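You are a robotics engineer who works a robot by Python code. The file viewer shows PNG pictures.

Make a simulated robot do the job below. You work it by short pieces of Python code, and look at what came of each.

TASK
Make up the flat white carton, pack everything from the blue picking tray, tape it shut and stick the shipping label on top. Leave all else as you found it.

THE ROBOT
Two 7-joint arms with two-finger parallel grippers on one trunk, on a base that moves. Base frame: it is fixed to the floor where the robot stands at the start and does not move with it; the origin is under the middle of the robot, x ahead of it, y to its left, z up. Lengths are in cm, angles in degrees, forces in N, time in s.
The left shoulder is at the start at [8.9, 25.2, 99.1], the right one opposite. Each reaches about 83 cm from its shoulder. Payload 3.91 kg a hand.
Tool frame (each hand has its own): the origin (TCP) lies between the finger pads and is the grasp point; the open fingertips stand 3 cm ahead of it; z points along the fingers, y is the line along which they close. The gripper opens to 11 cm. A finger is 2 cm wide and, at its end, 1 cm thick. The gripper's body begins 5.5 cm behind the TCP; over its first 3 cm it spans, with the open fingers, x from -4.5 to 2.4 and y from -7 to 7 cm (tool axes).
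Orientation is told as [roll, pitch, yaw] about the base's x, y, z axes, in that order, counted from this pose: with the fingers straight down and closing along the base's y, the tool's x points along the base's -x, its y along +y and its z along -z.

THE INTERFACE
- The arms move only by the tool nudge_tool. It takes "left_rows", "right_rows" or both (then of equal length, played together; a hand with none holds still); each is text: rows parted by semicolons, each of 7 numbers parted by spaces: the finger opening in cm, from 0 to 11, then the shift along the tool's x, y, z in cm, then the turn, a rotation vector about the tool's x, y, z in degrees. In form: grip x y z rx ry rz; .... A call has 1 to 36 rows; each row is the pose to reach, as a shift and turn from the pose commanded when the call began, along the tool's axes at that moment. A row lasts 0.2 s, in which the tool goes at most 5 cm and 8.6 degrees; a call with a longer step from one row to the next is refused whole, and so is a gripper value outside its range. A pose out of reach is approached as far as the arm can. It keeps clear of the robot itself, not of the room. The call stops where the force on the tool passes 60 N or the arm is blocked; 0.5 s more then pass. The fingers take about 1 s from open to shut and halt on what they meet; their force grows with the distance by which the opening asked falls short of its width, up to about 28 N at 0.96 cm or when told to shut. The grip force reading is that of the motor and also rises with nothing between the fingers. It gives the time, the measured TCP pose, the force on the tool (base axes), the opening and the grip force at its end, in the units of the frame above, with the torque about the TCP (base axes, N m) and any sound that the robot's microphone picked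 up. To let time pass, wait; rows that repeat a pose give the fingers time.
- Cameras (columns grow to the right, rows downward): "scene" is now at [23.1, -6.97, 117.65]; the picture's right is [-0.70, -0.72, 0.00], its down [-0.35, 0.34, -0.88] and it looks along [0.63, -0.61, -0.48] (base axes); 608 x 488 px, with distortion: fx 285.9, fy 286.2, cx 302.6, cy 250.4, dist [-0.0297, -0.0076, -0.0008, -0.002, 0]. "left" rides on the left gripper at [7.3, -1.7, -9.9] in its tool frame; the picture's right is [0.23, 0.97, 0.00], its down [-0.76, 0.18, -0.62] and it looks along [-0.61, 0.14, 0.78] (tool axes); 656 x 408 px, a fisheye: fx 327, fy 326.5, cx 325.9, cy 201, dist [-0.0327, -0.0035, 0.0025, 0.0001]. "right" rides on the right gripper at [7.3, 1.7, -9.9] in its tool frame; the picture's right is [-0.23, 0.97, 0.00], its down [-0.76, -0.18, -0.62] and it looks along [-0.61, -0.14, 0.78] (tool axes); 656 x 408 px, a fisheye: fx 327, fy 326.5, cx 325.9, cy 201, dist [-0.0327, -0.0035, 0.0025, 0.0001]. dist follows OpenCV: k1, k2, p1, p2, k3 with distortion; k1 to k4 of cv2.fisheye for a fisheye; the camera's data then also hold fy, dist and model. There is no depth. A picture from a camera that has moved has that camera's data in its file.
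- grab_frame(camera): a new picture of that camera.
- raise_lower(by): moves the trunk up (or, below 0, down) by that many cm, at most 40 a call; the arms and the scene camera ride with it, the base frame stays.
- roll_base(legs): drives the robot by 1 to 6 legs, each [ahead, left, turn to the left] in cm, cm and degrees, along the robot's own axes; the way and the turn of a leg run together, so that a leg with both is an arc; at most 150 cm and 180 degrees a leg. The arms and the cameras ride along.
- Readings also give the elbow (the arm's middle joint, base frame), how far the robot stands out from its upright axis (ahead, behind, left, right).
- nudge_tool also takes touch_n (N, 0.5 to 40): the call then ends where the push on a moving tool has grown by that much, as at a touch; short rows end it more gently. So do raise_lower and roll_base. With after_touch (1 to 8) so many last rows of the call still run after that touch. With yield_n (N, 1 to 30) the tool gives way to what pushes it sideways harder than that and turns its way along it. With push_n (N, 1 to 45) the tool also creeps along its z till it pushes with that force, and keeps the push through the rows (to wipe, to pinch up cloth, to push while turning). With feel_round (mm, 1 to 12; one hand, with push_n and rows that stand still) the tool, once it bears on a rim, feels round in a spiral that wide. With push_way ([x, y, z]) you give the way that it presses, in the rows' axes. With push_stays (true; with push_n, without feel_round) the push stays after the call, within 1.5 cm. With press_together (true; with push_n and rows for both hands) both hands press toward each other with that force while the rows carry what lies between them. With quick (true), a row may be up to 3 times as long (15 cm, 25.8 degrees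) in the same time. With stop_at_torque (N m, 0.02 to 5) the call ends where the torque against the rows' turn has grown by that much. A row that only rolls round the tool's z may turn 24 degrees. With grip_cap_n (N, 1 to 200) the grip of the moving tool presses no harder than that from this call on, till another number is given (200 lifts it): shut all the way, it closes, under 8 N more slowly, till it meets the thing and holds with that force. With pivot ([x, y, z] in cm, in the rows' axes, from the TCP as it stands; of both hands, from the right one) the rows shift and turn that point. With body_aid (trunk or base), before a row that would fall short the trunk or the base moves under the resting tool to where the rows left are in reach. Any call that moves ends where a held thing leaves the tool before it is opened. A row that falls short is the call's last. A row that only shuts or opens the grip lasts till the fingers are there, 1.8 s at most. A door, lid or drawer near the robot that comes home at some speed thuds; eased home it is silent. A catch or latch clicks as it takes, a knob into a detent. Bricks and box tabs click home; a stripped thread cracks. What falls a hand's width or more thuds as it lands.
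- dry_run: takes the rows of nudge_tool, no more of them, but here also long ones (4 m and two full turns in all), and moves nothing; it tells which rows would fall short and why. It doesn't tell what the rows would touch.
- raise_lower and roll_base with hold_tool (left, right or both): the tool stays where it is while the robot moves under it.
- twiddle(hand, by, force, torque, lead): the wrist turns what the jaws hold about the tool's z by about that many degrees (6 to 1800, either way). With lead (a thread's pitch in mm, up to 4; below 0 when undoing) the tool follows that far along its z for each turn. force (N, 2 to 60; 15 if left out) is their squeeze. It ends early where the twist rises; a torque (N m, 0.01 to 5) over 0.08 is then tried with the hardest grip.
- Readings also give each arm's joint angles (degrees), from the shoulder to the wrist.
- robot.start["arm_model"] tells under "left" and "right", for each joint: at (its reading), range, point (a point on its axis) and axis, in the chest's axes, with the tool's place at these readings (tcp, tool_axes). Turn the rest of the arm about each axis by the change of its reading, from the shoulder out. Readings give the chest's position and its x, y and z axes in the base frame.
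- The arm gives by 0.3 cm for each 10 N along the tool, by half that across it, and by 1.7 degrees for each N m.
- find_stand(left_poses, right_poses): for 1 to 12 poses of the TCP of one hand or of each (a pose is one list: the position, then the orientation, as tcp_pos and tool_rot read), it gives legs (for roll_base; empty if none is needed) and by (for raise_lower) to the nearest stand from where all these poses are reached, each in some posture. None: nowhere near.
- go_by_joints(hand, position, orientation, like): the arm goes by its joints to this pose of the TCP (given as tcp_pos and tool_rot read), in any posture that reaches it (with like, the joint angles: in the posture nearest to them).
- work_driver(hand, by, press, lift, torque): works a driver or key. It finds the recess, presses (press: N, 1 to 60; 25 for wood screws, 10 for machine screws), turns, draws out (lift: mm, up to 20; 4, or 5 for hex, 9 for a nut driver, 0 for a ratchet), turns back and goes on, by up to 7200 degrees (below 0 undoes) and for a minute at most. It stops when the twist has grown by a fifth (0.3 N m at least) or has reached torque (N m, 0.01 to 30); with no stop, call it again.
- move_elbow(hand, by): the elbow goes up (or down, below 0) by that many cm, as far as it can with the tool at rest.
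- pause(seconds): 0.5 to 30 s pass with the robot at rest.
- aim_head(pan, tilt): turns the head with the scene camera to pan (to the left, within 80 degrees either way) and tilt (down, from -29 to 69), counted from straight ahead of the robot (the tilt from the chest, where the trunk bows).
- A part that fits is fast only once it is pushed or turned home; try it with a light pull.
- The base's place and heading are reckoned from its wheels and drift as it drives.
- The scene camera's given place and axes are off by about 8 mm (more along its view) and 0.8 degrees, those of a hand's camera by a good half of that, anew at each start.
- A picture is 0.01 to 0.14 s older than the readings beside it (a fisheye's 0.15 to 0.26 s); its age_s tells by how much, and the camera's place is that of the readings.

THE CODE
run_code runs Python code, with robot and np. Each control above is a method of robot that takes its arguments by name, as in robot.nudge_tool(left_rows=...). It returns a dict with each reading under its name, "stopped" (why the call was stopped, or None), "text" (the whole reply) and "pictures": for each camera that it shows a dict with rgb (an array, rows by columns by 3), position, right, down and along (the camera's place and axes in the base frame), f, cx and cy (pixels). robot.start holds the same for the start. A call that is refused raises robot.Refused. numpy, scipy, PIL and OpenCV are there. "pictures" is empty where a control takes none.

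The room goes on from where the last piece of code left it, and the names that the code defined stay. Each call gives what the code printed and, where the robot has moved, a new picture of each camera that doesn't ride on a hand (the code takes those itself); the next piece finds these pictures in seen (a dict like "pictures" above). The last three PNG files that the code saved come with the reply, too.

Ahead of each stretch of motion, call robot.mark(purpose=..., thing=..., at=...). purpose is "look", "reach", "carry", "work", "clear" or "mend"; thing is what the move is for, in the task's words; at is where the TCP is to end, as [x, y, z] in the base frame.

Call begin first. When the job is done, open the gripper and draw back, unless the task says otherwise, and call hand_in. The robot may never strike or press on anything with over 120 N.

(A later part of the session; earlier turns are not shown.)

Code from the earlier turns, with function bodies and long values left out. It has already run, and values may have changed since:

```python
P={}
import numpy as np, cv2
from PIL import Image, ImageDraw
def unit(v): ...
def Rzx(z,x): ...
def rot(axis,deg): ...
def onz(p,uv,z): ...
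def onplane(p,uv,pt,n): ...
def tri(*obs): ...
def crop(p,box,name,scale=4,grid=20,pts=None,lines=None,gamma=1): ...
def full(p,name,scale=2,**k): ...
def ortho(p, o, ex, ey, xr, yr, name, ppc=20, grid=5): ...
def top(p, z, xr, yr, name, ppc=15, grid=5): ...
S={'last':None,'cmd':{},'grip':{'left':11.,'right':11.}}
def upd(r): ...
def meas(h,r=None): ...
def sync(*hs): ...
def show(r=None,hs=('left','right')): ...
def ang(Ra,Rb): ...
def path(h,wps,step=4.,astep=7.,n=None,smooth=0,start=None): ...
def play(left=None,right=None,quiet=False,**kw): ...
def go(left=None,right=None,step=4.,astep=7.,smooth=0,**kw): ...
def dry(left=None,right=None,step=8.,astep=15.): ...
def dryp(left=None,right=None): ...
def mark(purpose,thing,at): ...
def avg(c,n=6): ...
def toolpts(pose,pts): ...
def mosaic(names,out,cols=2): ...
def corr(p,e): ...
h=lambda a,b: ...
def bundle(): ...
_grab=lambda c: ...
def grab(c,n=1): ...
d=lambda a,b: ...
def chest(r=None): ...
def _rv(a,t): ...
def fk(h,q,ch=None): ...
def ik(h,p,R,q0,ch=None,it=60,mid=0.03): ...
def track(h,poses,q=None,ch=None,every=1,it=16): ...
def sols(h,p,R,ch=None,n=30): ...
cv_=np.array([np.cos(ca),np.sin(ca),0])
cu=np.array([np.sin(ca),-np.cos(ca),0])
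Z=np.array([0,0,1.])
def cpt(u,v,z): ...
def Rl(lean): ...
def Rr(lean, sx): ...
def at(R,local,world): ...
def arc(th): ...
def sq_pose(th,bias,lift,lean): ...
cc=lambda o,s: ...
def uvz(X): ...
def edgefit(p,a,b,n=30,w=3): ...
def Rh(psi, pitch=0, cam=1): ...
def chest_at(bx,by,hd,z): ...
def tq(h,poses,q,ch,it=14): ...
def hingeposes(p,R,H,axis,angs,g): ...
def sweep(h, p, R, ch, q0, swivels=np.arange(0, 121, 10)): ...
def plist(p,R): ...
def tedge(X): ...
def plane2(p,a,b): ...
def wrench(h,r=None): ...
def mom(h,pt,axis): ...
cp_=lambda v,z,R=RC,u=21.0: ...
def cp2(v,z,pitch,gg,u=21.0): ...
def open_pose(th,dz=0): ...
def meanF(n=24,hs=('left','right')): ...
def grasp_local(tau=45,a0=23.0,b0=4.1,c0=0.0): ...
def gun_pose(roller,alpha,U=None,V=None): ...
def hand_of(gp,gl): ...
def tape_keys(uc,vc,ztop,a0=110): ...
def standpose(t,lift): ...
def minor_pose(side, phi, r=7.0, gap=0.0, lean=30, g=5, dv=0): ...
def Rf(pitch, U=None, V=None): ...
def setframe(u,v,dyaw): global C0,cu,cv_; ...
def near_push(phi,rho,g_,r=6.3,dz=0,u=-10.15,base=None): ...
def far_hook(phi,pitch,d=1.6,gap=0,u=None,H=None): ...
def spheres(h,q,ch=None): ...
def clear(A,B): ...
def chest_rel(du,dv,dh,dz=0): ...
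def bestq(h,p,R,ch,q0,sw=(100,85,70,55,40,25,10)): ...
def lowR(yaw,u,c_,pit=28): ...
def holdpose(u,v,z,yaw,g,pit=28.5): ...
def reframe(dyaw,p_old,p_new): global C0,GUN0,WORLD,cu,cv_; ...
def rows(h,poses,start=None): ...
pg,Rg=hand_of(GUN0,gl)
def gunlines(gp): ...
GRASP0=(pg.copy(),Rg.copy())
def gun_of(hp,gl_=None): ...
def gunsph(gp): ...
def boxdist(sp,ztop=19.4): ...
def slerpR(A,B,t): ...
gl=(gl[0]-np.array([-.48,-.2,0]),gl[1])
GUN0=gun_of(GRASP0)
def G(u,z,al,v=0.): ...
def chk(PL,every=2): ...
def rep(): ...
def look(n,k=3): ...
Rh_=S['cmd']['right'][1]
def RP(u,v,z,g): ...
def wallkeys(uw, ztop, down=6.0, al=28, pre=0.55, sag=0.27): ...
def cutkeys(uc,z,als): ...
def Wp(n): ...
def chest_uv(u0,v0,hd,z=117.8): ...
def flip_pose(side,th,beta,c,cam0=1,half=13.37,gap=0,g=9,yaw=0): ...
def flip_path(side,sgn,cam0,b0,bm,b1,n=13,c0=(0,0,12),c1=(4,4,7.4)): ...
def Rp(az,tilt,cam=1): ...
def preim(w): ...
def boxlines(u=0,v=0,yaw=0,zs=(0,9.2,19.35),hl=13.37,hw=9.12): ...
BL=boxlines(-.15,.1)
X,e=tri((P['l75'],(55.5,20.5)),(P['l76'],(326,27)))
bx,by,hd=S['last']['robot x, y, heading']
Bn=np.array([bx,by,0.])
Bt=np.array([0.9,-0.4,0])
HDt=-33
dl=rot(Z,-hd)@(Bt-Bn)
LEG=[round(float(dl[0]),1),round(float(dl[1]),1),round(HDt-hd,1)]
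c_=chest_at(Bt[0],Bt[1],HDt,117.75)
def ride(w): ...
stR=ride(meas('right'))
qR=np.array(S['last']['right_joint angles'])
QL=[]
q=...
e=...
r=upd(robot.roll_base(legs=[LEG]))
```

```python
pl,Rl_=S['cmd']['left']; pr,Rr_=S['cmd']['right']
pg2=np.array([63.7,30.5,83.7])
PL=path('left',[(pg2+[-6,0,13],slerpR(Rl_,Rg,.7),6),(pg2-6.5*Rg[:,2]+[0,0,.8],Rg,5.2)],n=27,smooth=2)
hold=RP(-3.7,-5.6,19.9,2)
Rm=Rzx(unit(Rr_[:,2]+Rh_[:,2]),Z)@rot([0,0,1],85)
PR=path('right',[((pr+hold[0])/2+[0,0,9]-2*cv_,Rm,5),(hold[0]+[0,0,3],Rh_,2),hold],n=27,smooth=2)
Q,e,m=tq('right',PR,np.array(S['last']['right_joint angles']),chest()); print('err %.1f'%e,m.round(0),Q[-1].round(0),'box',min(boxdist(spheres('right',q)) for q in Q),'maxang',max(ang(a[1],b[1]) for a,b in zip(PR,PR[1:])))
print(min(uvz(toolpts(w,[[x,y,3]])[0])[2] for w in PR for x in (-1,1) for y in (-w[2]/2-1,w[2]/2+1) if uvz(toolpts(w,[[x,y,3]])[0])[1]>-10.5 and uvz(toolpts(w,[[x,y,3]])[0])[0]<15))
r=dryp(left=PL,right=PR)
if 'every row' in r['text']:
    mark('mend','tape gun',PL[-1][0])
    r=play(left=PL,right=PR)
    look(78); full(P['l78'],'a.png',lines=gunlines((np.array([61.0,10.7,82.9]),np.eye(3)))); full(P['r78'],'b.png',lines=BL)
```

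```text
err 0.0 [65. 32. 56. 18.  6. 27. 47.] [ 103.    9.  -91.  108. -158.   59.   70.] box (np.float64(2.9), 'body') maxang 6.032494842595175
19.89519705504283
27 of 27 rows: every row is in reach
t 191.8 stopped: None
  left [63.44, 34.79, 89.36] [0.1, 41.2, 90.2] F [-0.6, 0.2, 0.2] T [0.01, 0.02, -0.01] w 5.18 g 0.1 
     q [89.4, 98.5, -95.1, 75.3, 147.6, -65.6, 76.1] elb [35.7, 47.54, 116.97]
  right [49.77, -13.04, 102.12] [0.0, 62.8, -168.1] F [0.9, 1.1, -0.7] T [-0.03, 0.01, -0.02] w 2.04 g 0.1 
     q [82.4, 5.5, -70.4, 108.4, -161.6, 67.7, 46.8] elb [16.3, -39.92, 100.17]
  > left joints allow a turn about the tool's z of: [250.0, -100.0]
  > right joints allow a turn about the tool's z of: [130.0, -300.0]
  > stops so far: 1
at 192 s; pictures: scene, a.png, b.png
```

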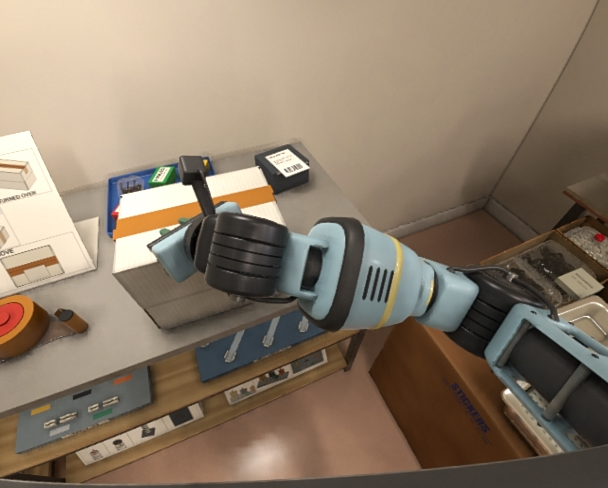

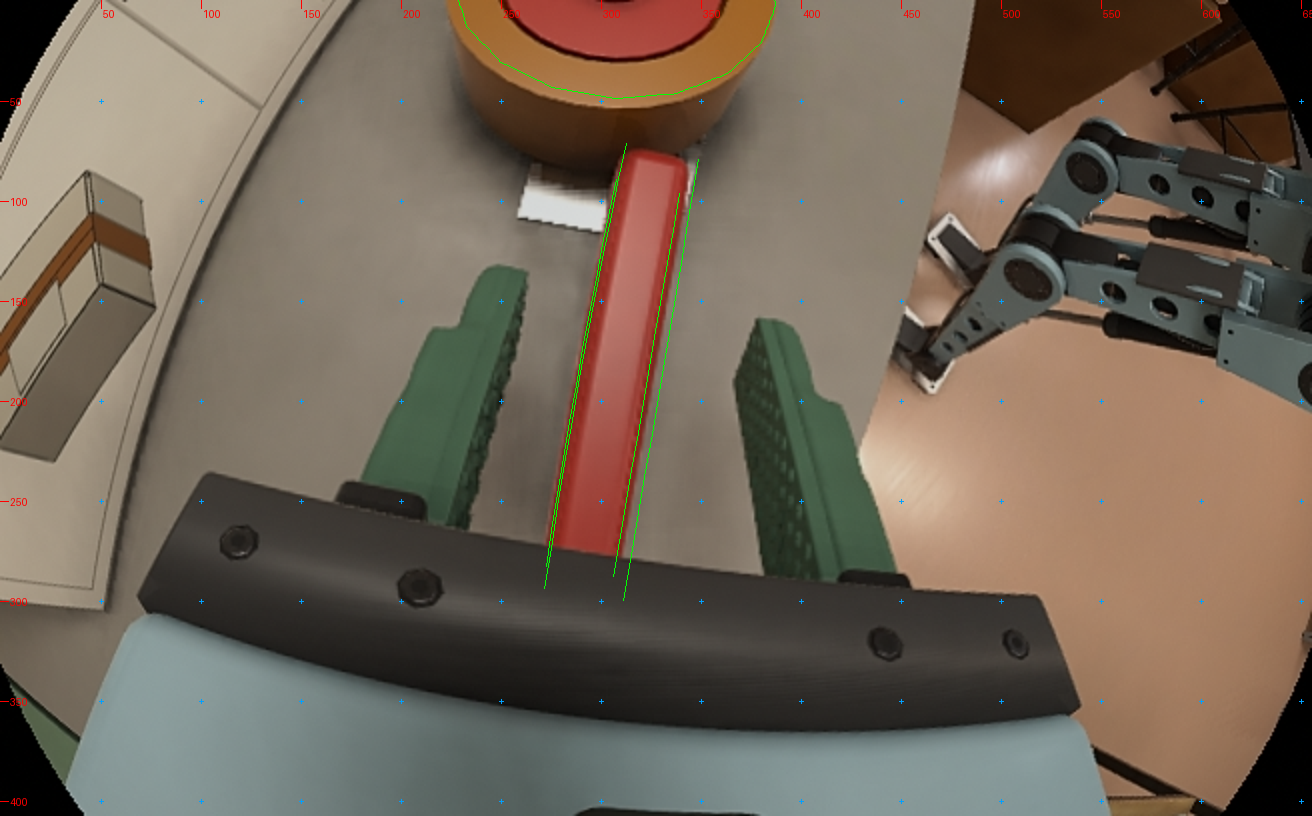

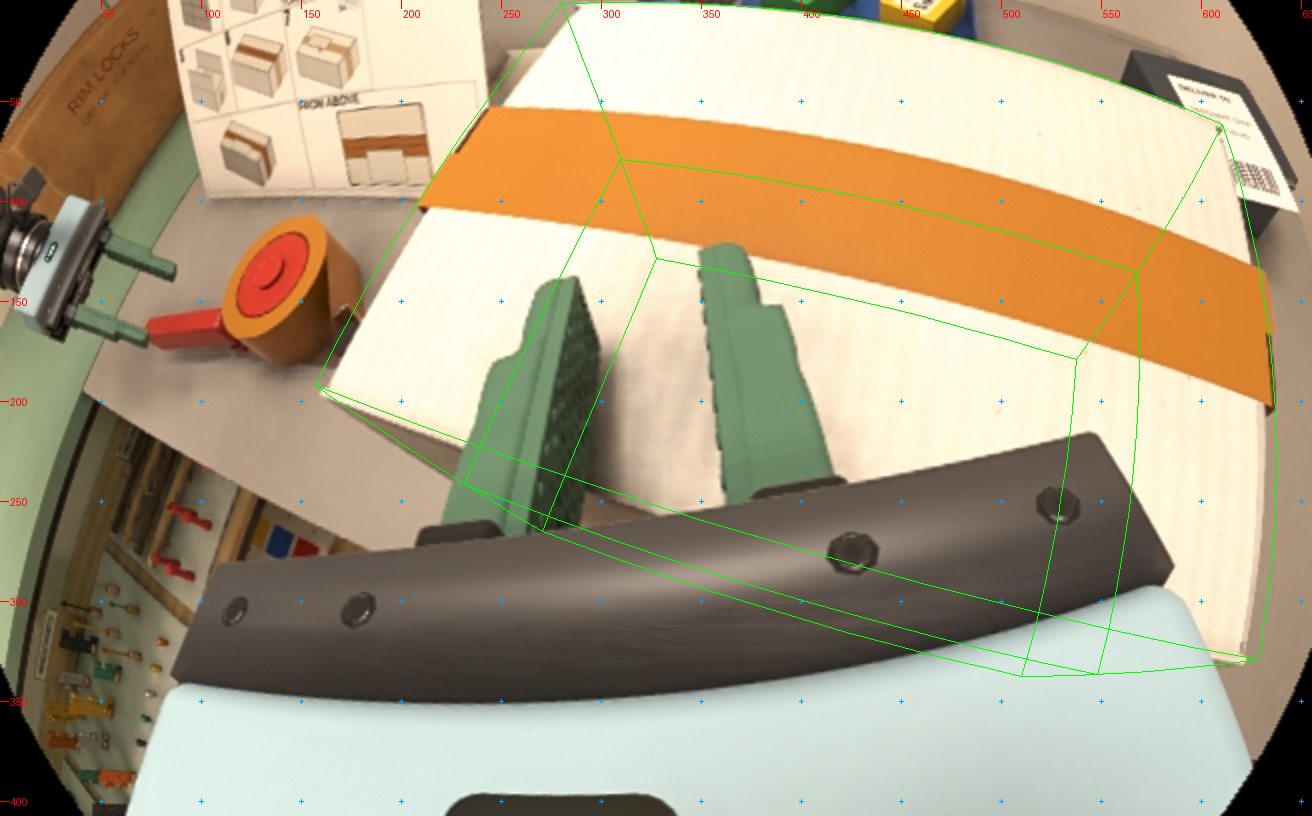

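```python
pg2=np.array([63.7,30.55,83.68])
PL=path('left',[(pg2,Rg,4.4)],n=3)+[(pg2,Rg,4.4),(pg2,Rg,0)]
HOLD=RP(-3.7,-5.6,18.1,2)
PR=path('right',[HOLD],n=4)
mark('mend','tape gun',pg2)
r=play(left=PL,right=PR)
P['l79']=grab('left',3)
def blend(a,b,box,name,scale=4):
    x0,y0,x1,y1=box; A=a['rgb'][y0:y1,x0:x1]; B=b['rgb'][y0:y1,x0:x1]
    Image.fromarray(np.hstack([A,B,(A//2+B//2)])).resize((int(3*(x1-x0)*scale),int((y1-y0)*scale)),Image.BICUBIC).save(name)
blend(P['l65'],P['l79'],(220,0,380,200),'a.png',3)
```

```text
!! off right [-0.02  0.08  1.16] 2.005592916865206
t 194.2 stopped: None
  left [63.62, 30.65, 83.66] [0.0, 41.2, 90.2] F [0.0, -0.3, -0.1] T [0.08, 0.11, -0.03] w 2.21 g 28.0 
     q [85.6, 92.0, -99.2, 75.8, 152.3, -56.1, 72.6] elb [38.59, 46.01, 115.49]
  right [49.65, -12.94, 101.47] [0.0, 64.7, -168.0] F [0.1, -0.3, 22.0] T [0.09, -0.48, 0.0] w 2.04 g 0.0 
     q [80.6, 6.0, -70.9, 108.6, -164.6, 65.3, 47.2] elb [15.24, -39.98, 99.38]
  > left joints allow a turn about the tool's z of: [240.0, -100.0]
  > right joints allow a turn about the tool's z of: [130.0, -290.0]
  > stops so far: 1
at 194 s; pictures: scene, a.png
```

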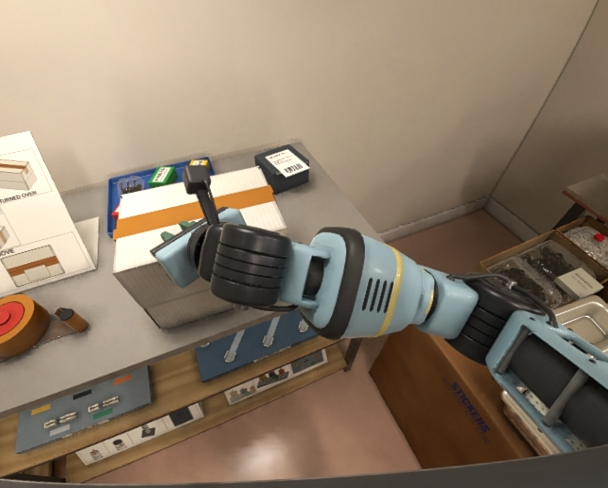

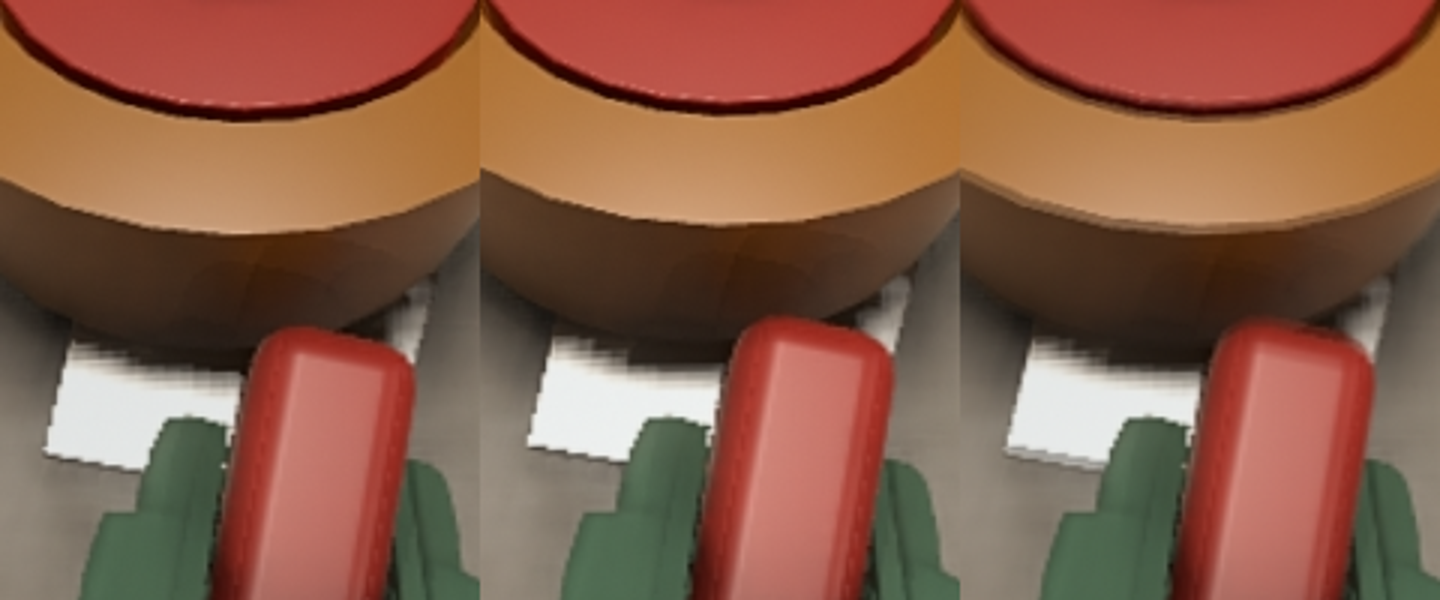

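```python
GL1=gl; gl=(GL1[0]+[0,.15,.15],GL1[1]); GRASP0=(pg2.copy(),Rg.copy())
hB=G(-17,25,65,2.5)
wl=[(pg2+[0,0,5],Rg,0),(pg2+[-3,-4,22],slerpR(Rg,hB[1],.4),0),hB,G(3,24.5,82,1.5),G(12,24,86,.5),G(17,21.5,87,-.2),G(16.5,15.5,87,-.2)]
PL=[(pg2+[0,0,1.2],Rg,0)]+path('left',wl,step=4,astep=6.5,smooth=1)+[G(15.3,14.8,87,-.2),G(14.5,14.8,87,-.2),G(13.9,14.8,87,-.2),G(13.5,14.8,87,-.2)]
print(len(PL)); chk(PL[16:],2); r=dryp(left=PL)
```

```text
36
0 [-19.2  -2.6  21.3] [101.  84. -45. 121.  81. -80.  83.] 0.0 box 4.6 roller arm 15.5 roller/body
2 [-17.6   0.8  23.7] [108.  74. -47. 120.  74. -84.  76.] 0.0 box 4.6 roller arm 15.7 roll/cam
4 [-13.5   2.3  24.8] [116.  63. -55. 118.  67. -90.  76.] 0.0 box 4.0 roller arm 12.5 roll/cam
6 [-7.3  2.  24.5] [126.  50. -67. 115.  63. -95.  83.] 0.0 box 3.7 roller arm 9.1 roll/cam
8 [-1.2  1.7 24.5] [133.  36. -78. 106.  63. -96.  88.] 0.0 box 3.7 roller arm 7.3 cam/cam
10 [ 5.1  1.2 24.3] [137.  22. -85.  94.  64. -96.  89.] 0.0 box 3.5 roller arm 7.5 roller/body
12 [11.9  0.5 23.6] [138.   8. -88.  80.  64. -95.  88.] 0.0 box 2.8 roller arm 9.2 roller/body
14 [16.3 -0.1 19.2] [135.  -0. -91.  74.  61. -93.  91.] 0.0 box 1.5 roller arm 8.0 fore13/cam
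16 [15.3 -0.2 14.8] [131.   2. -93.  80.  58. -92.  95.] 0.0 box 0.5 roller arm 4.3 fore13/cam
18 [13.9 -0.2 14.8] [131.   5. -93.  83.  58. -93.  96.] 0.0 box -0.9 roller arm 4.2 fore13/cam
19 [13.5 -0.2 14.8] [131.   6. -93.  84.  58. -93.  96.] 0.0 box -1.3 roller arm 4.2 fore13/cam
36 of 36 rows: every row is in reach
at 194 s; pictures: scene
```

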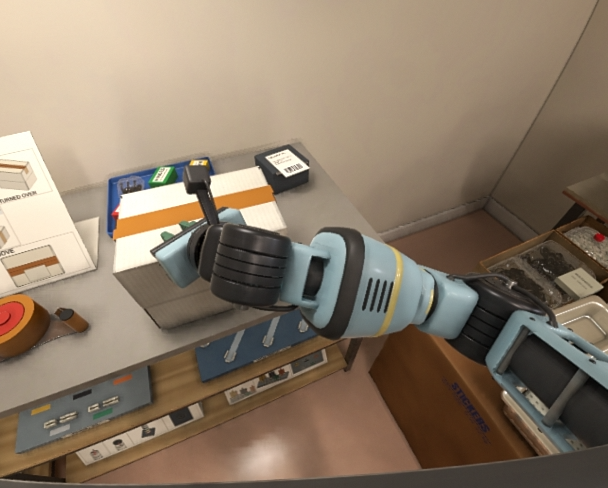

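```python
wl=[(pg2+[0,0,5],Rg,0),(pg2+[-3,-4,22],slerpR(Rg,hB[1],.4),0),hB,G(3,24.5,82,1.5),G(12,24,86,.5),G(17,21.5,87,-.2),G(16.4,16.6,87,-.2)]
PL=[(pg2+[0,0,1.2],Rg,0)]+path('left',wl,step=4,astep=6.5,smooth=1)+[G(15.3,15.9,87,-.2),G(14.5,15.9,87,-.2),G(13.9,15.9,87,-.2),G(13.5,15.9,87,-.2)]
mark('mend','tape on the carton bottom',PL[-1][0])
r=play(left=PL); gp=rep(); look(80)
crop(P['s80'],(180,80,380,260),'c.png',scale=5)
print(clear(spheres('left',np.array(r['left_joint angles'])),spheres('right',np.array(r['right_joint angles']))))
```

```text
!! off left [-0.13 -0.29  0.08] 2.0383167246961835
t 201.8 stopped: None
  left [51.21, -32.75, 116.45] [-7.8, -48.9, -9.4] F [-1.4, -5.8, -3.6] T [-0.92, 0.21, -0.11] w 2.21 g 28.2 
     q [120.5, 5.3, -78.6, 84.6, 45.7, -101.1, 89.6] elb [47.03, 1.05, 121.88]
  > left joints allow a turn about the tool's z of: [270.0, -100.0]
  > heard: rip
  > stops so far: 1
roller [14.54 -0.18 15.92] alpha 85.0 tilt -0.1 F(u,v,z) [5.96 0.15 1.3 ] T(u,v,z) [ 0.04 -0.94 -0.11] w 2.21
right tip [-3.8  -5.56 19.33] F(u,v,z) [-0.15  0.17 21.5 ]
(np.float64(3.0), 'fore13', 'cam')
at 202 s; pictures: scene, c.png
```

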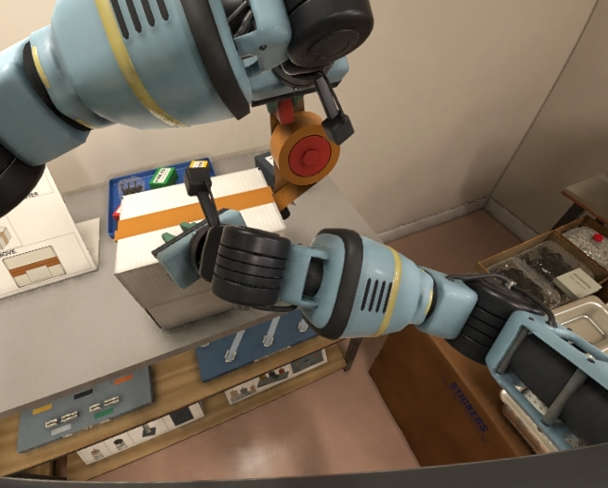

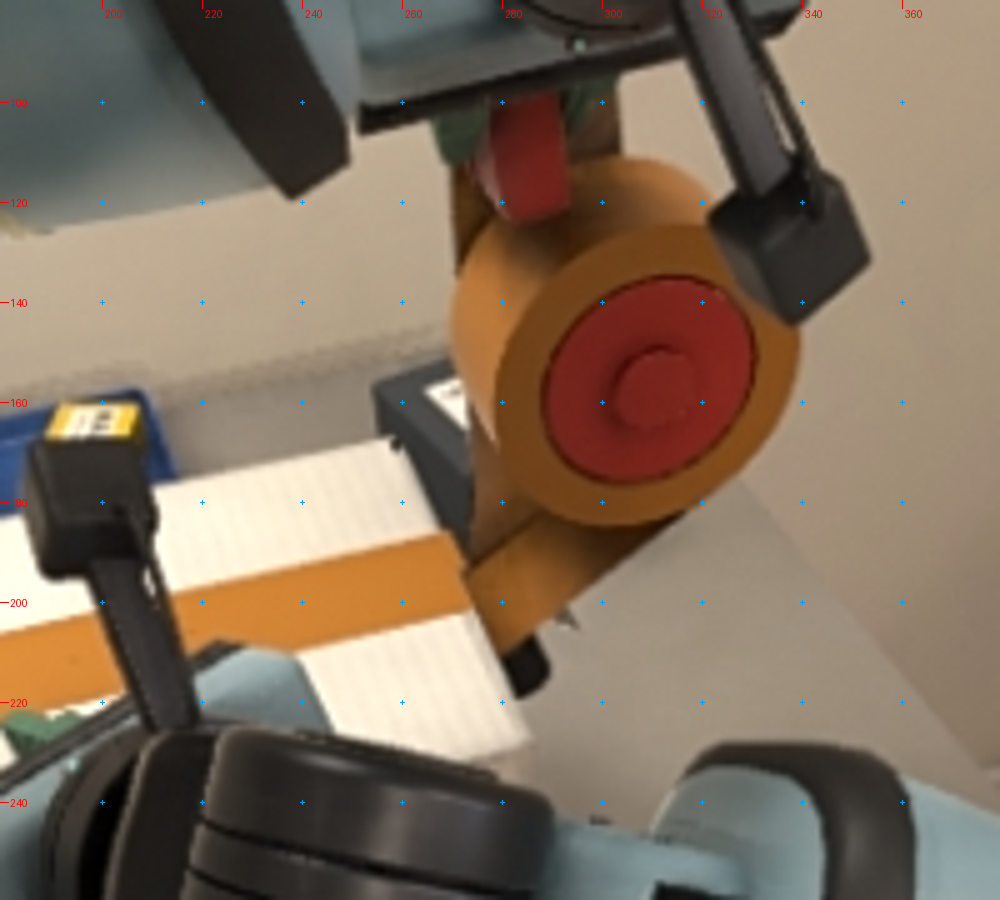

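```python
ks=[(13.65,16.8,87),(13.65,17.8,87.5),(13.65,18.7,88),(13.55,19.4,89),(13.2,19.95,90),(12.6,20.25,91),(11.6,20.3,92)]
ks+=[(u,20.3,np.interp(u,[-10.8,3,10],[50,90,93])) for u in np.linspace(10,-10.8,13)]
ks+=[(-11.8,20.3,45),(-12.6,20.25,41),(-13.2,19.95,38),(-13.45,19.3,35),(-13.45,18.5,33),(-13.45,17.6,32)]
PL=[G(*k,-.1) for k in ks]; r=dryp(left=PL)
if 'every row' in r['text']:
    mark('mend','tape on the carton bottom',PL[-1][0])
    r=play(left=PL); gp=rep(); look(81); full(P['r81'],'b.png',lines=gunlines(gp))
```

```text
26 of 26 rows: every row is in reach
!! off left [-0.27  0.17  0.34] 2.4824980959196603
t 207.7 stopped: None
  left [62.76, 10.82, 111.41] [-70.0, -22.1, 30.3] F [0.2, 0.3, 5.0] T [-1.33, 0.19, 0.16] w 2.54 g 28.5 
     q [103.8, 104.0, -82.0, 128.3, 73.1, -17.1, 85.7] elb [32.64, 49.26, 118.45]
  > left joints allow a turn about the tool's z of: [360.0, -90.0]
  > heard: rip, rip, rip, rip
  > stops so far: 1
roller [-12.98  -0.26  18.62] alpha 29.6 tilt -0.4 F(u,v,z) [-0.34  0.12  9.9 ] T(u,v,z) [ 0.16 -1.33  0.16] w 2.54
right tip [-3.79 -5.74 19.33] F(u,v,z) [-0.46  0.19 21.4 ]
at 208 s; pictures: scene, b.png
```

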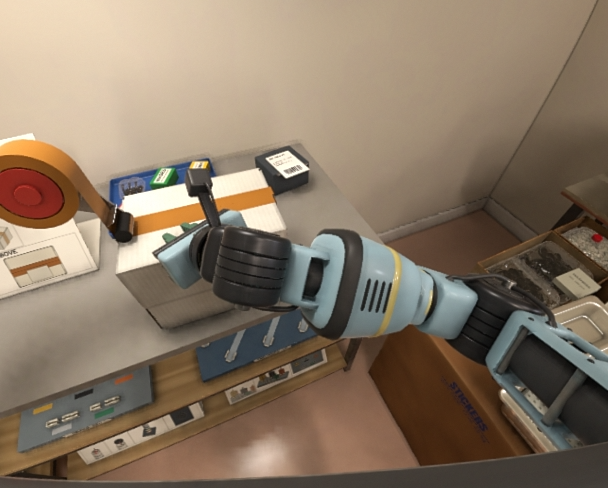

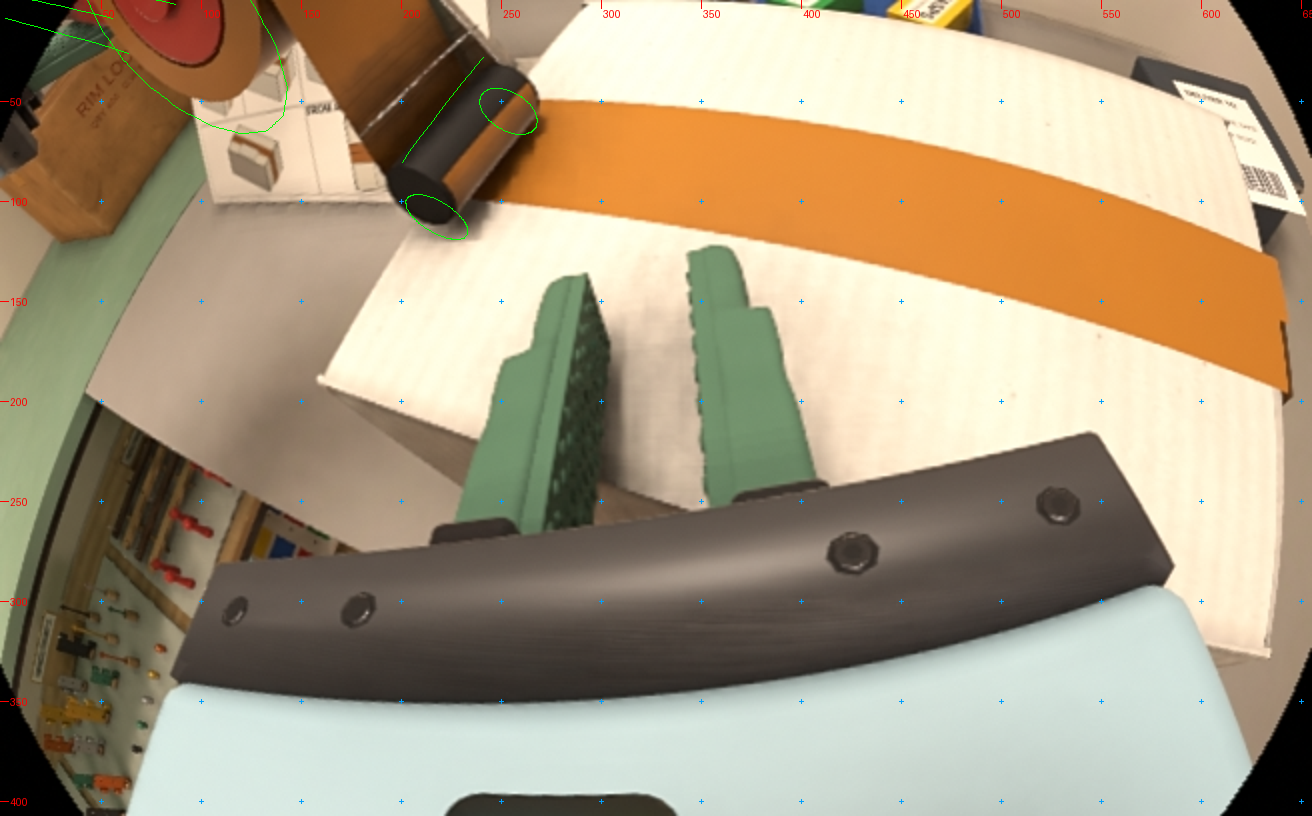

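```python
ks=[(-13.6,19.0,32),(-13.9,19.9,33),(-14.35,19.8,33),(-14.55,19.2,33),(-14.45,18.4,32.5),(-13.95,17.9,32),(-13.55,17.8,32)]
PL=[G(*k,-.1) for k in ks]
mark('mend','tape on the carton bottom',PL[-1][0])
r=play(left=PL); gp=rep(); look(82); full(P['r82'],'b.png',lines=gunlines(gp)); blend(P['l79'],P['l82'],(220,0,380,200),'a.png',3)
```

```text
!! off left [-0.14  0.19  0.16] 1.906178543659045
t 209.5 stopped: None
  left [62.92, 10.94, 111.43] [-66.5, -24.9, 29.3] F [2.0, 4.8, -4.4] T [1.01, -0.28, 0.06] w 2.21 g 27.8 
     q [102.9, 103.6, -79.3, 128.5, 72.5, -21.5, 84.4] elb [32.83, 49.1, 118.69]
  > left joints allow a turn about the tool's z of: [360.0, -90.0]
  > heard: rip
  > stops so far: 1
roller [-14.14  -0.09  17.47] alpha 33.8 tilt -0.6 F(u,v,z) [-5.15  0.69  0.5 ] T(u,v,z) [0.01 1.05 0.06] w 2.21
right tip [-3.89 -5.56 19.28] F(u,v,z) [ 0.42  1.15 19.8 ]
at 209 s; pictures: scene, b.png, a.png
```

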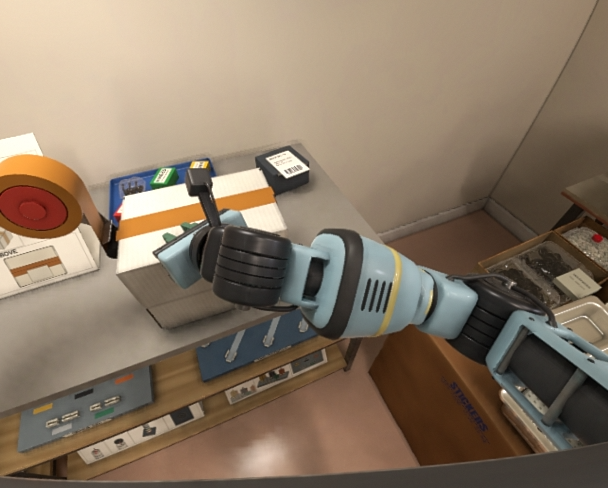

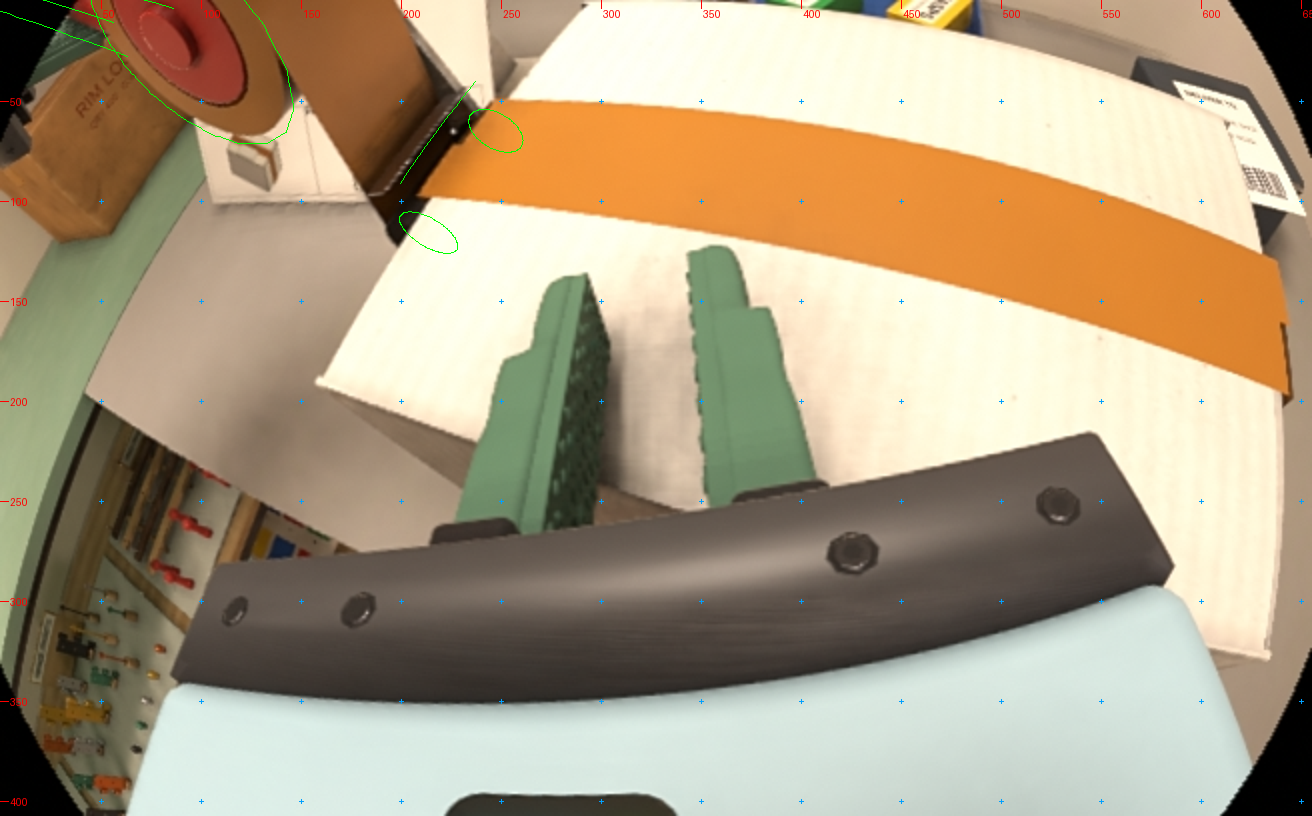

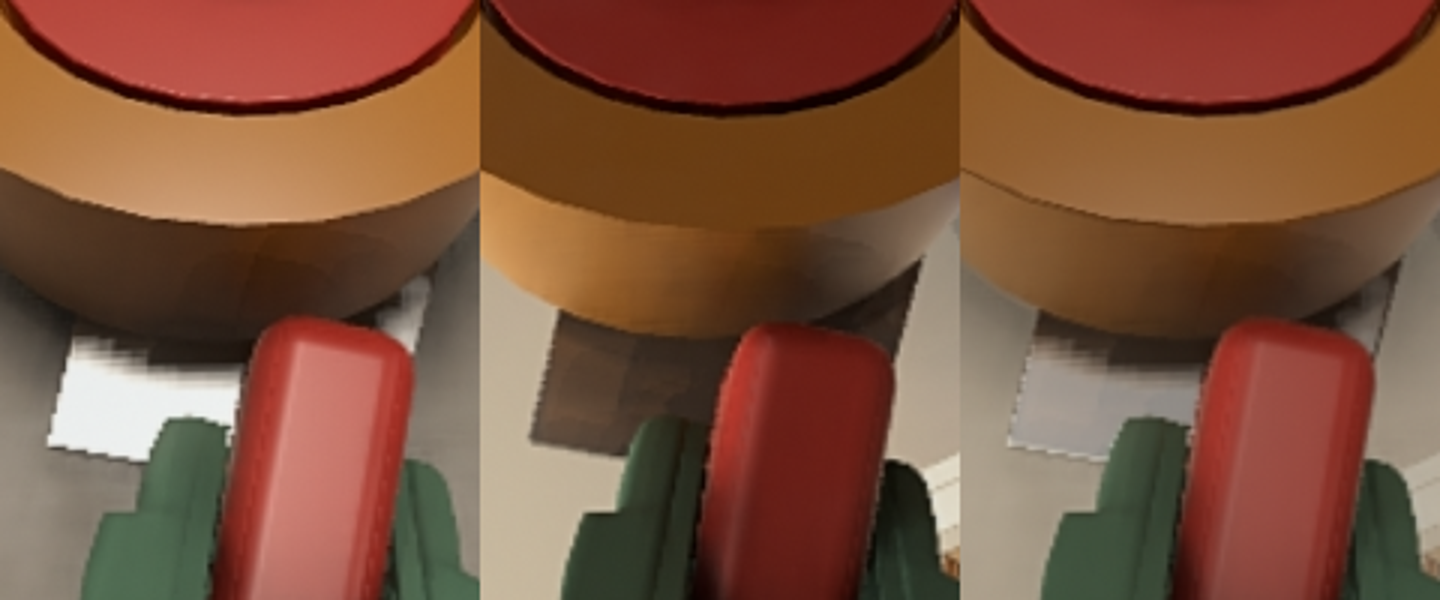

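```python
ks=[(-13.55,z,32) for z in (17,16.1,15.2,14.3,13.4,12.6)]
PL=[G(*k,-.1) for k in ks]
mark('mend','tape on the carton bottom',PL[-1][0])
r=play(left=PL); gp=rep()
```

```text
!! off left [ 0.    0.14 -0.05] 2.0206178750008545
t 211.1 stopped: None
  left [63.06, 10.89, 106.02] [-66.4, -25.0, 29.2] F [1.2, 4.8, -3.6] T [0.99, -0.26, 0.05] w 2.21 g 28.1 
     q [103.3, 102.6, -90.1, 127.8, 54.6, -14.6, 96.4] elb [33.66, 48.94, 117.69]
  > left joints allow a turn about the tool's z of: [360.0, -90.0]
  > stops so far: 1
roller [-14.16   0.04  12.03] alpha 34.0 tilt -0.5 F(u,v,z) [-4.95 -0.09  1.3 ] T(u,v,z) [-0.01  1.02  0.05] w 2.21
right tip [-3.88 -5.56 19.28] F(u,v,z) [ 0.18  0.88 20.3 ]
at 211 s; pictures: scene
```

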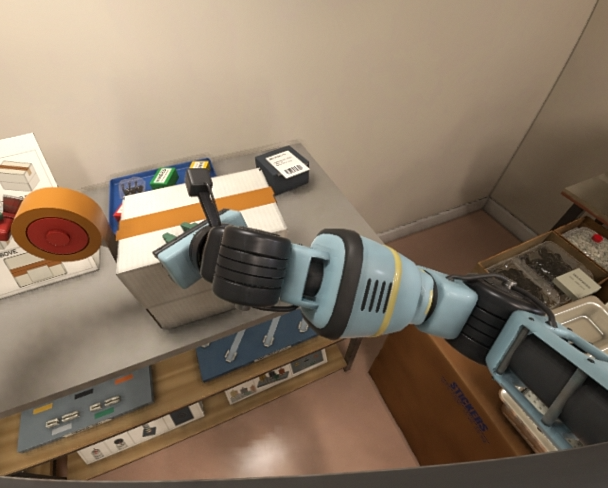

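```python
ks=[(-13.6,12.6,36),(-13.7,12.6,41)]+cutkeys(-13.8,12.6,[46,51,55,58]); PLc=[G(*k,-.1) for k in ks]
mark('mend','tape on the carton bottom',PLc[-1][0])
r=play(left=PLc); gp=rep()
```

```text
!! off left [-0.07  0.54  0.25] 1.5710905522332859
t 212.6 stopped: None
  left [61.21, 4.66, 111.78] [-42.1, -40.6, 15.8] F [1.9, 9.4, 0.1] T [0.95, -0.24, 0.03] w 2.21 g 28.3 
     q [108.7, 86.4, -74.3, 133.5, 57.1, -58.3, 89.1] elb [41.43, 43.48, 117.32]
  > left joints allow a turn about the tool's z of: [260.0, -80.0]
  > stops so far: 1
roller [-15.2   -0.21  12.64] alpha 59.5 tilt -0.3 F(u,v,z) [-9.57 -0.61  5.  ] T(u,v,z) [-0.01  0.98  0.03] w 2.21
right tip [-3.89 -5.57 19.28] F(u,v,z) [ 0.8   0.11 20.5 ]
at 213 s; pictures: scene
```

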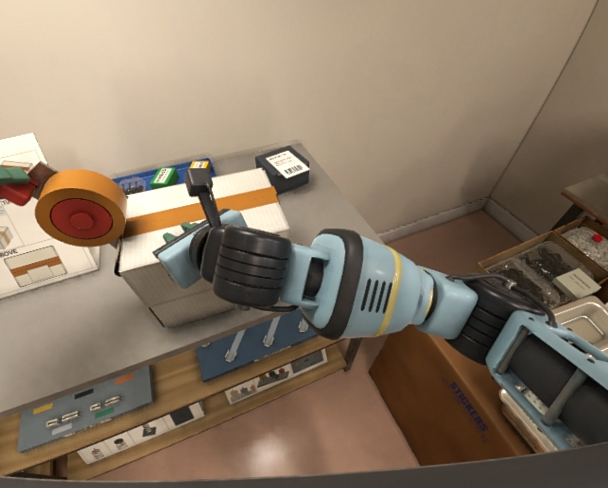

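```python
ks=[(-14.35,13.2,55),(-14.0,13.65,52.5),(-13.7,13.7,51.5),(-13.55,13.7,51.5)]; PLc=[G(*k,-.1) for k in ks]
mark('mend','tape on the carton bottom',PLc[-1][0])
r=play(left=PLc); gp=rep()
def contact_hint():
    gp=gun_of(meas('left')); F,T=wrench('left'); tp=meas('left')[0]; W=np.array([0,0,-4.9]); cg=gp[0]+gp[1]@[5.2,13.4,0]
    F=F-W; T=T-np.cross((cg-tp)/100,W)
    for nm,pt in (('roller',gp[0]+1.2*cu),('blade',gp[0]+gp[1]@[2.6,1.16,0])): print(nm,uvz(pt),'predicted Tv %.2f'%(np.cross((pt-tp)/100,F)@cv_))
    print('measured Tv %.2f'%(T@cv_))
contact_hint()
```

```text
t 213.5 stopped: None
  left [61.52, 5.69, 111.66] [-49.5, -36.8, 20.1] F [1.7, 4.4, -2.6] T [0.76, -0.22, -0.04] w 2.18 g 28.4 
     q [107.0, 91.1, -74.9, 133.0, 58.8, -48.8, 90.4] elb [38.96, 45.34, 117.77]
  > left joints allow a turn about the tool's z of: [260.0, -80.0]
  > heard: snap
  > stops so far: 1
roller [-14.02  -0.24  13.57] alpha 52.6 tilt -0.1 F(u,v,z) [-4.69  0.5   2.3 ] T(u,v,z) [ 0.02  0.79 -0.04] w 2.18
right tip [-3.86 -5.56 19.28] F(u,v,z) [ 1.11  0.09 19.9 ]
roller [-12.82  -0.24  13.57] predicted Tv 0.60
blade [-12.66  -0.24  16.07] predicted Tv 0.48
measured Tv 0.51
at 214 s; pictures: scene
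```

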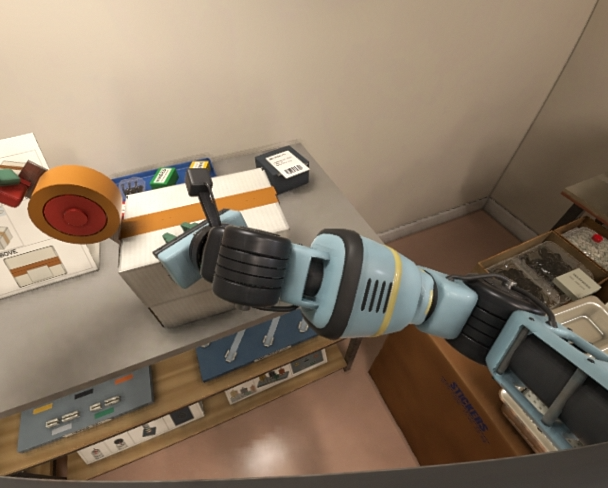

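```python
pgc,Rgc=GRASP0
g1=G(-16.5,14.2,50,-.3); g2=G(-21,14,40,-1.5)
wl=[g1,(np.array(g2[0])*.6+.4*(pgc+[0,0,12]),slerpR(g2[1],Rgc,.35),0),(pgc+[0,0,6],Rgc,0),(pgc+[0,0,1.5],Rgc,0)]
PL=path('left',wl,step=3.5,astep=6.5,smooth=2)+[(pgc+[0,0,.7],Rgc,0),(pgc+[0,0,.15],Rgc,0)]
bx,by,hd=S['last']['robot x, y, heading']; B0=np.array([bx,by,0.]); B1=cpt(5,-40.6,0)*[1,1,0]; HD1=-37
dl=rot(Z,-(hd+HD1)/2)@(B1-B0); LEG=[round(float(dl[0]),1),round(float(dl[1]),1),round(HD1-hd,1)]; print(LEG)
cF=cpt(.1,0,12)
preL=preim(flip_pose(-1,0,24,cF+[0,0,3],1,gap=5.5)); preR=preim(flip_pose(1,0,30,cF+[0,0,2]-5*cv_,-1,gap=13))
print(uvz(preL[0]),uvz(preR[0]))
pr,Rr_=S['cmd']['right']
Rm=Rzx(unit(Rr_[:,2]+preR[1][:,2]),Z)@rot([0,0,1],85)
PRa=[(pr,Rr_,2)]*2+path('right',[(pr+[0,0,5],Rr_,2),((pr+preR[0])/2+[0,0,10]-2*cv_,Rm,6),preR],n=26,smooth=2)
Q,e,m=tq('right',PRa,np.array(S['last']['right_joint angles']),chest()); print('err %.1f'%e,m.round(0),Q[-1].round(0),'box',min(boxdist(spheres('right',q)) for q in Q[4:]),len(PL))
r=dryp(left=PL,right=PRa)
if 'every row' in r['text']:
    mark('carry','tape gun',pgc)
    r=play(left=PL,right=PRa); look(83); full(P['l83'],'a.png'); full(P['r83'],'b.png',lines=BL)
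```

```text
[19.1, -1.7, -4.0]
[-32.8  -19.35  16.22] [ 18.91 -20.75  15.5 ]
err 0.0 [72. 30. 68. 24.  1. 50. 65.] [ 84.  46. -72. 102. -54.  64. 107.] box (np.float64(6.2), 'body') 21
28 of 28 rows: every row is in reach
t 220.1 stopped: None
  left [63.43, 30.51, 83.84] [-0.5, 40.6, 89.9] F [-0.4, 0.0, -4.4] T [0.37, 0.12, 0.03] w 2.17 g 27.6 
     q [93.4, 92.7, -106.8, 77.3, 150.9, -55.0, 73.6] elb [37.9, 46.13, 115.65]
  right [31.28, -30.61, 95.61] [0.0, -60.1, 79.1] F [0.9, 0.2, -0.1] T [0.01, -0.03, -0.04] w 8.96 g 0.0 
     q [54.3, 23.4, -23.2, 102.8, -83.6, 97.9, 120.4] elb [0.46, -43.89, 91.58]
  > left joints allow a turn about the tool's z of: [240.0, -100.0]
  > right joints allow a turn about the tool's z of: [50.0, -290.0]
  > stops so far: 1
at 220 s; pictures: scene, a.png, b.png
```

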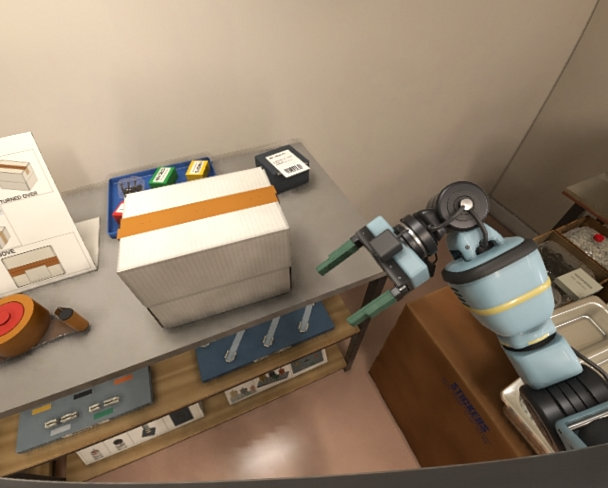

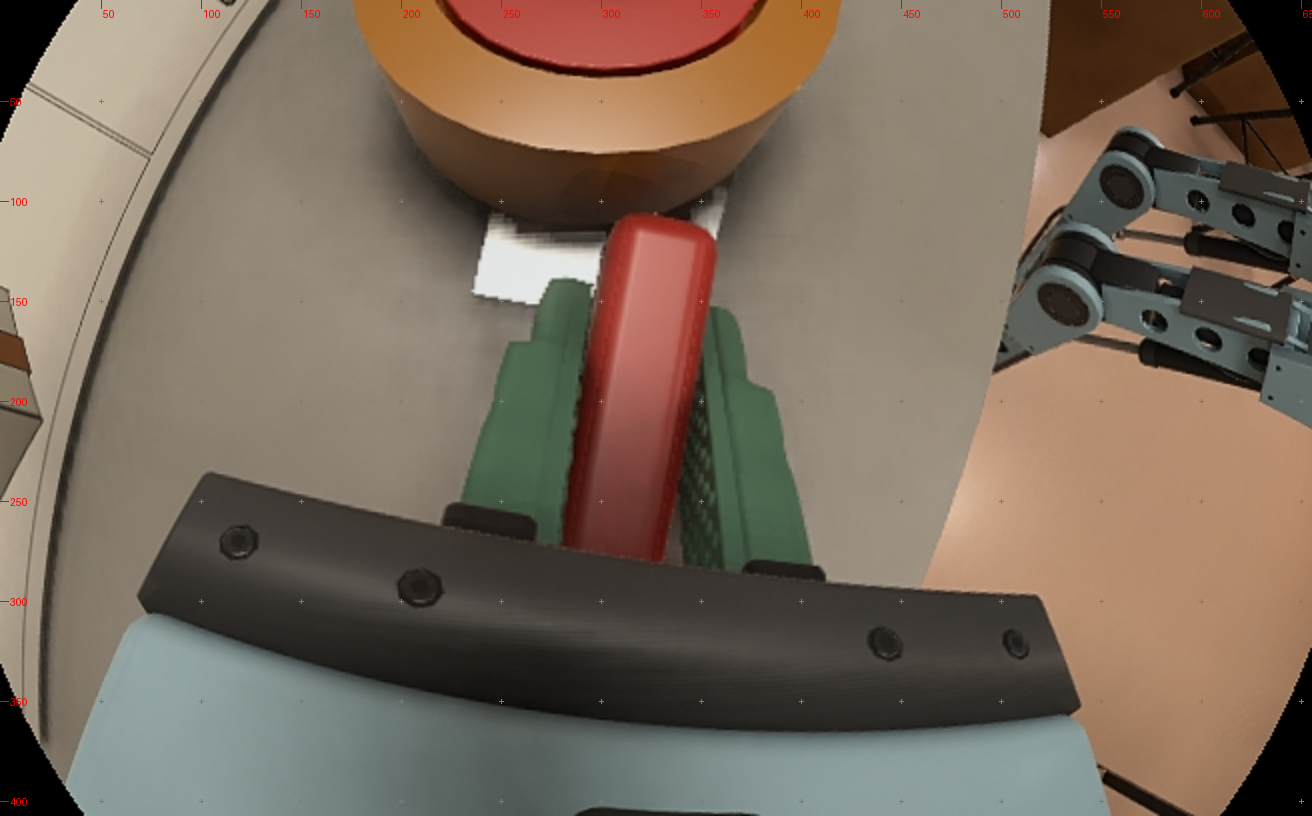

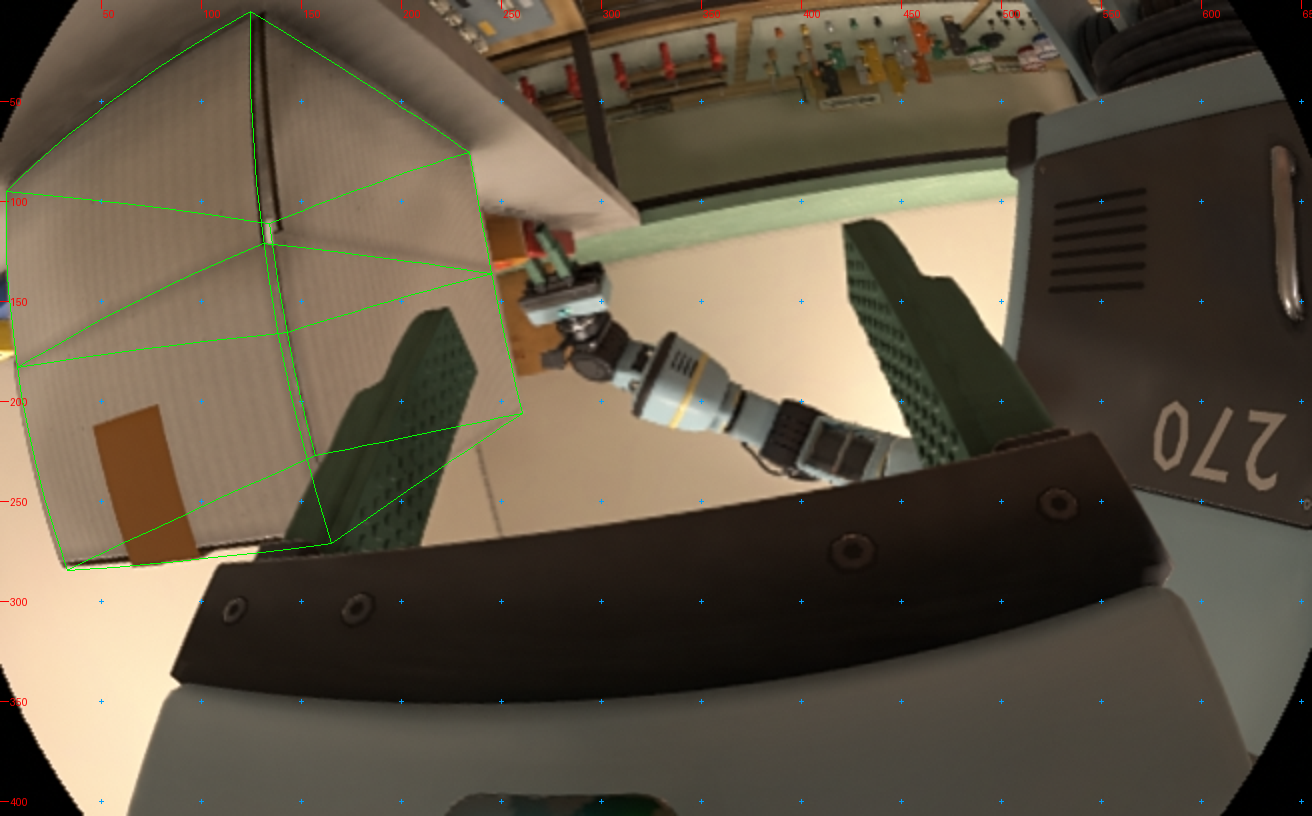

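```python
pl=pgc+[0,0,-.12]
PL=[(pl,Rgc,0),(pl,Rgc,3.2),(pl,Rgc,5)]+[(p,R,max(g,5)) for p,R,g in path('left',[(pl-6*Rgc[:,2]+[0,0,2],Rgc,5.5),(pl+[-7,-2,13],slerpR(Rgc,preL[1],.4),7),preL],n=12,smooth=2,start=(pl,Rgc))]
print(max(np.linalg.norm(a[0]-b[0]) for a,b in zip(PL,PL[1:])),max(ang(a[1],b[1]) for a,b in zip(PL,PL[1:])))
mark('clear','tape gun',preL[0])
r=play(left=PL); look(84); full(P['l84'],'a.png',lines=BL)
ortho(P['l84'],cpt(-13.0,0,0),-cv_,-Z,(-11,11),(-22,-6),'c.png',ppc=50,grid=1)
```

```text
2.7542132073628816 3.1774586039227306
t 224.5 stopped: None
  left [46.07, 19.12, 96.23] [0.5, 65.8, 79.5] F [-1.0, -0.1, -0.4] T [-0.02, -0.03, 0.01] w 9.04 g 0.1 
     q [105.5, 115.4, -110.4, 120.1, 155.6, -55.4, 75.2] elb [26.43, 51.33, 117.84]
  > left joints allow a turn about the tool's z of: [280.0, -100.0]
  > stops so far: 1
at 225 s; pictures: scene, a.png, c.png
```

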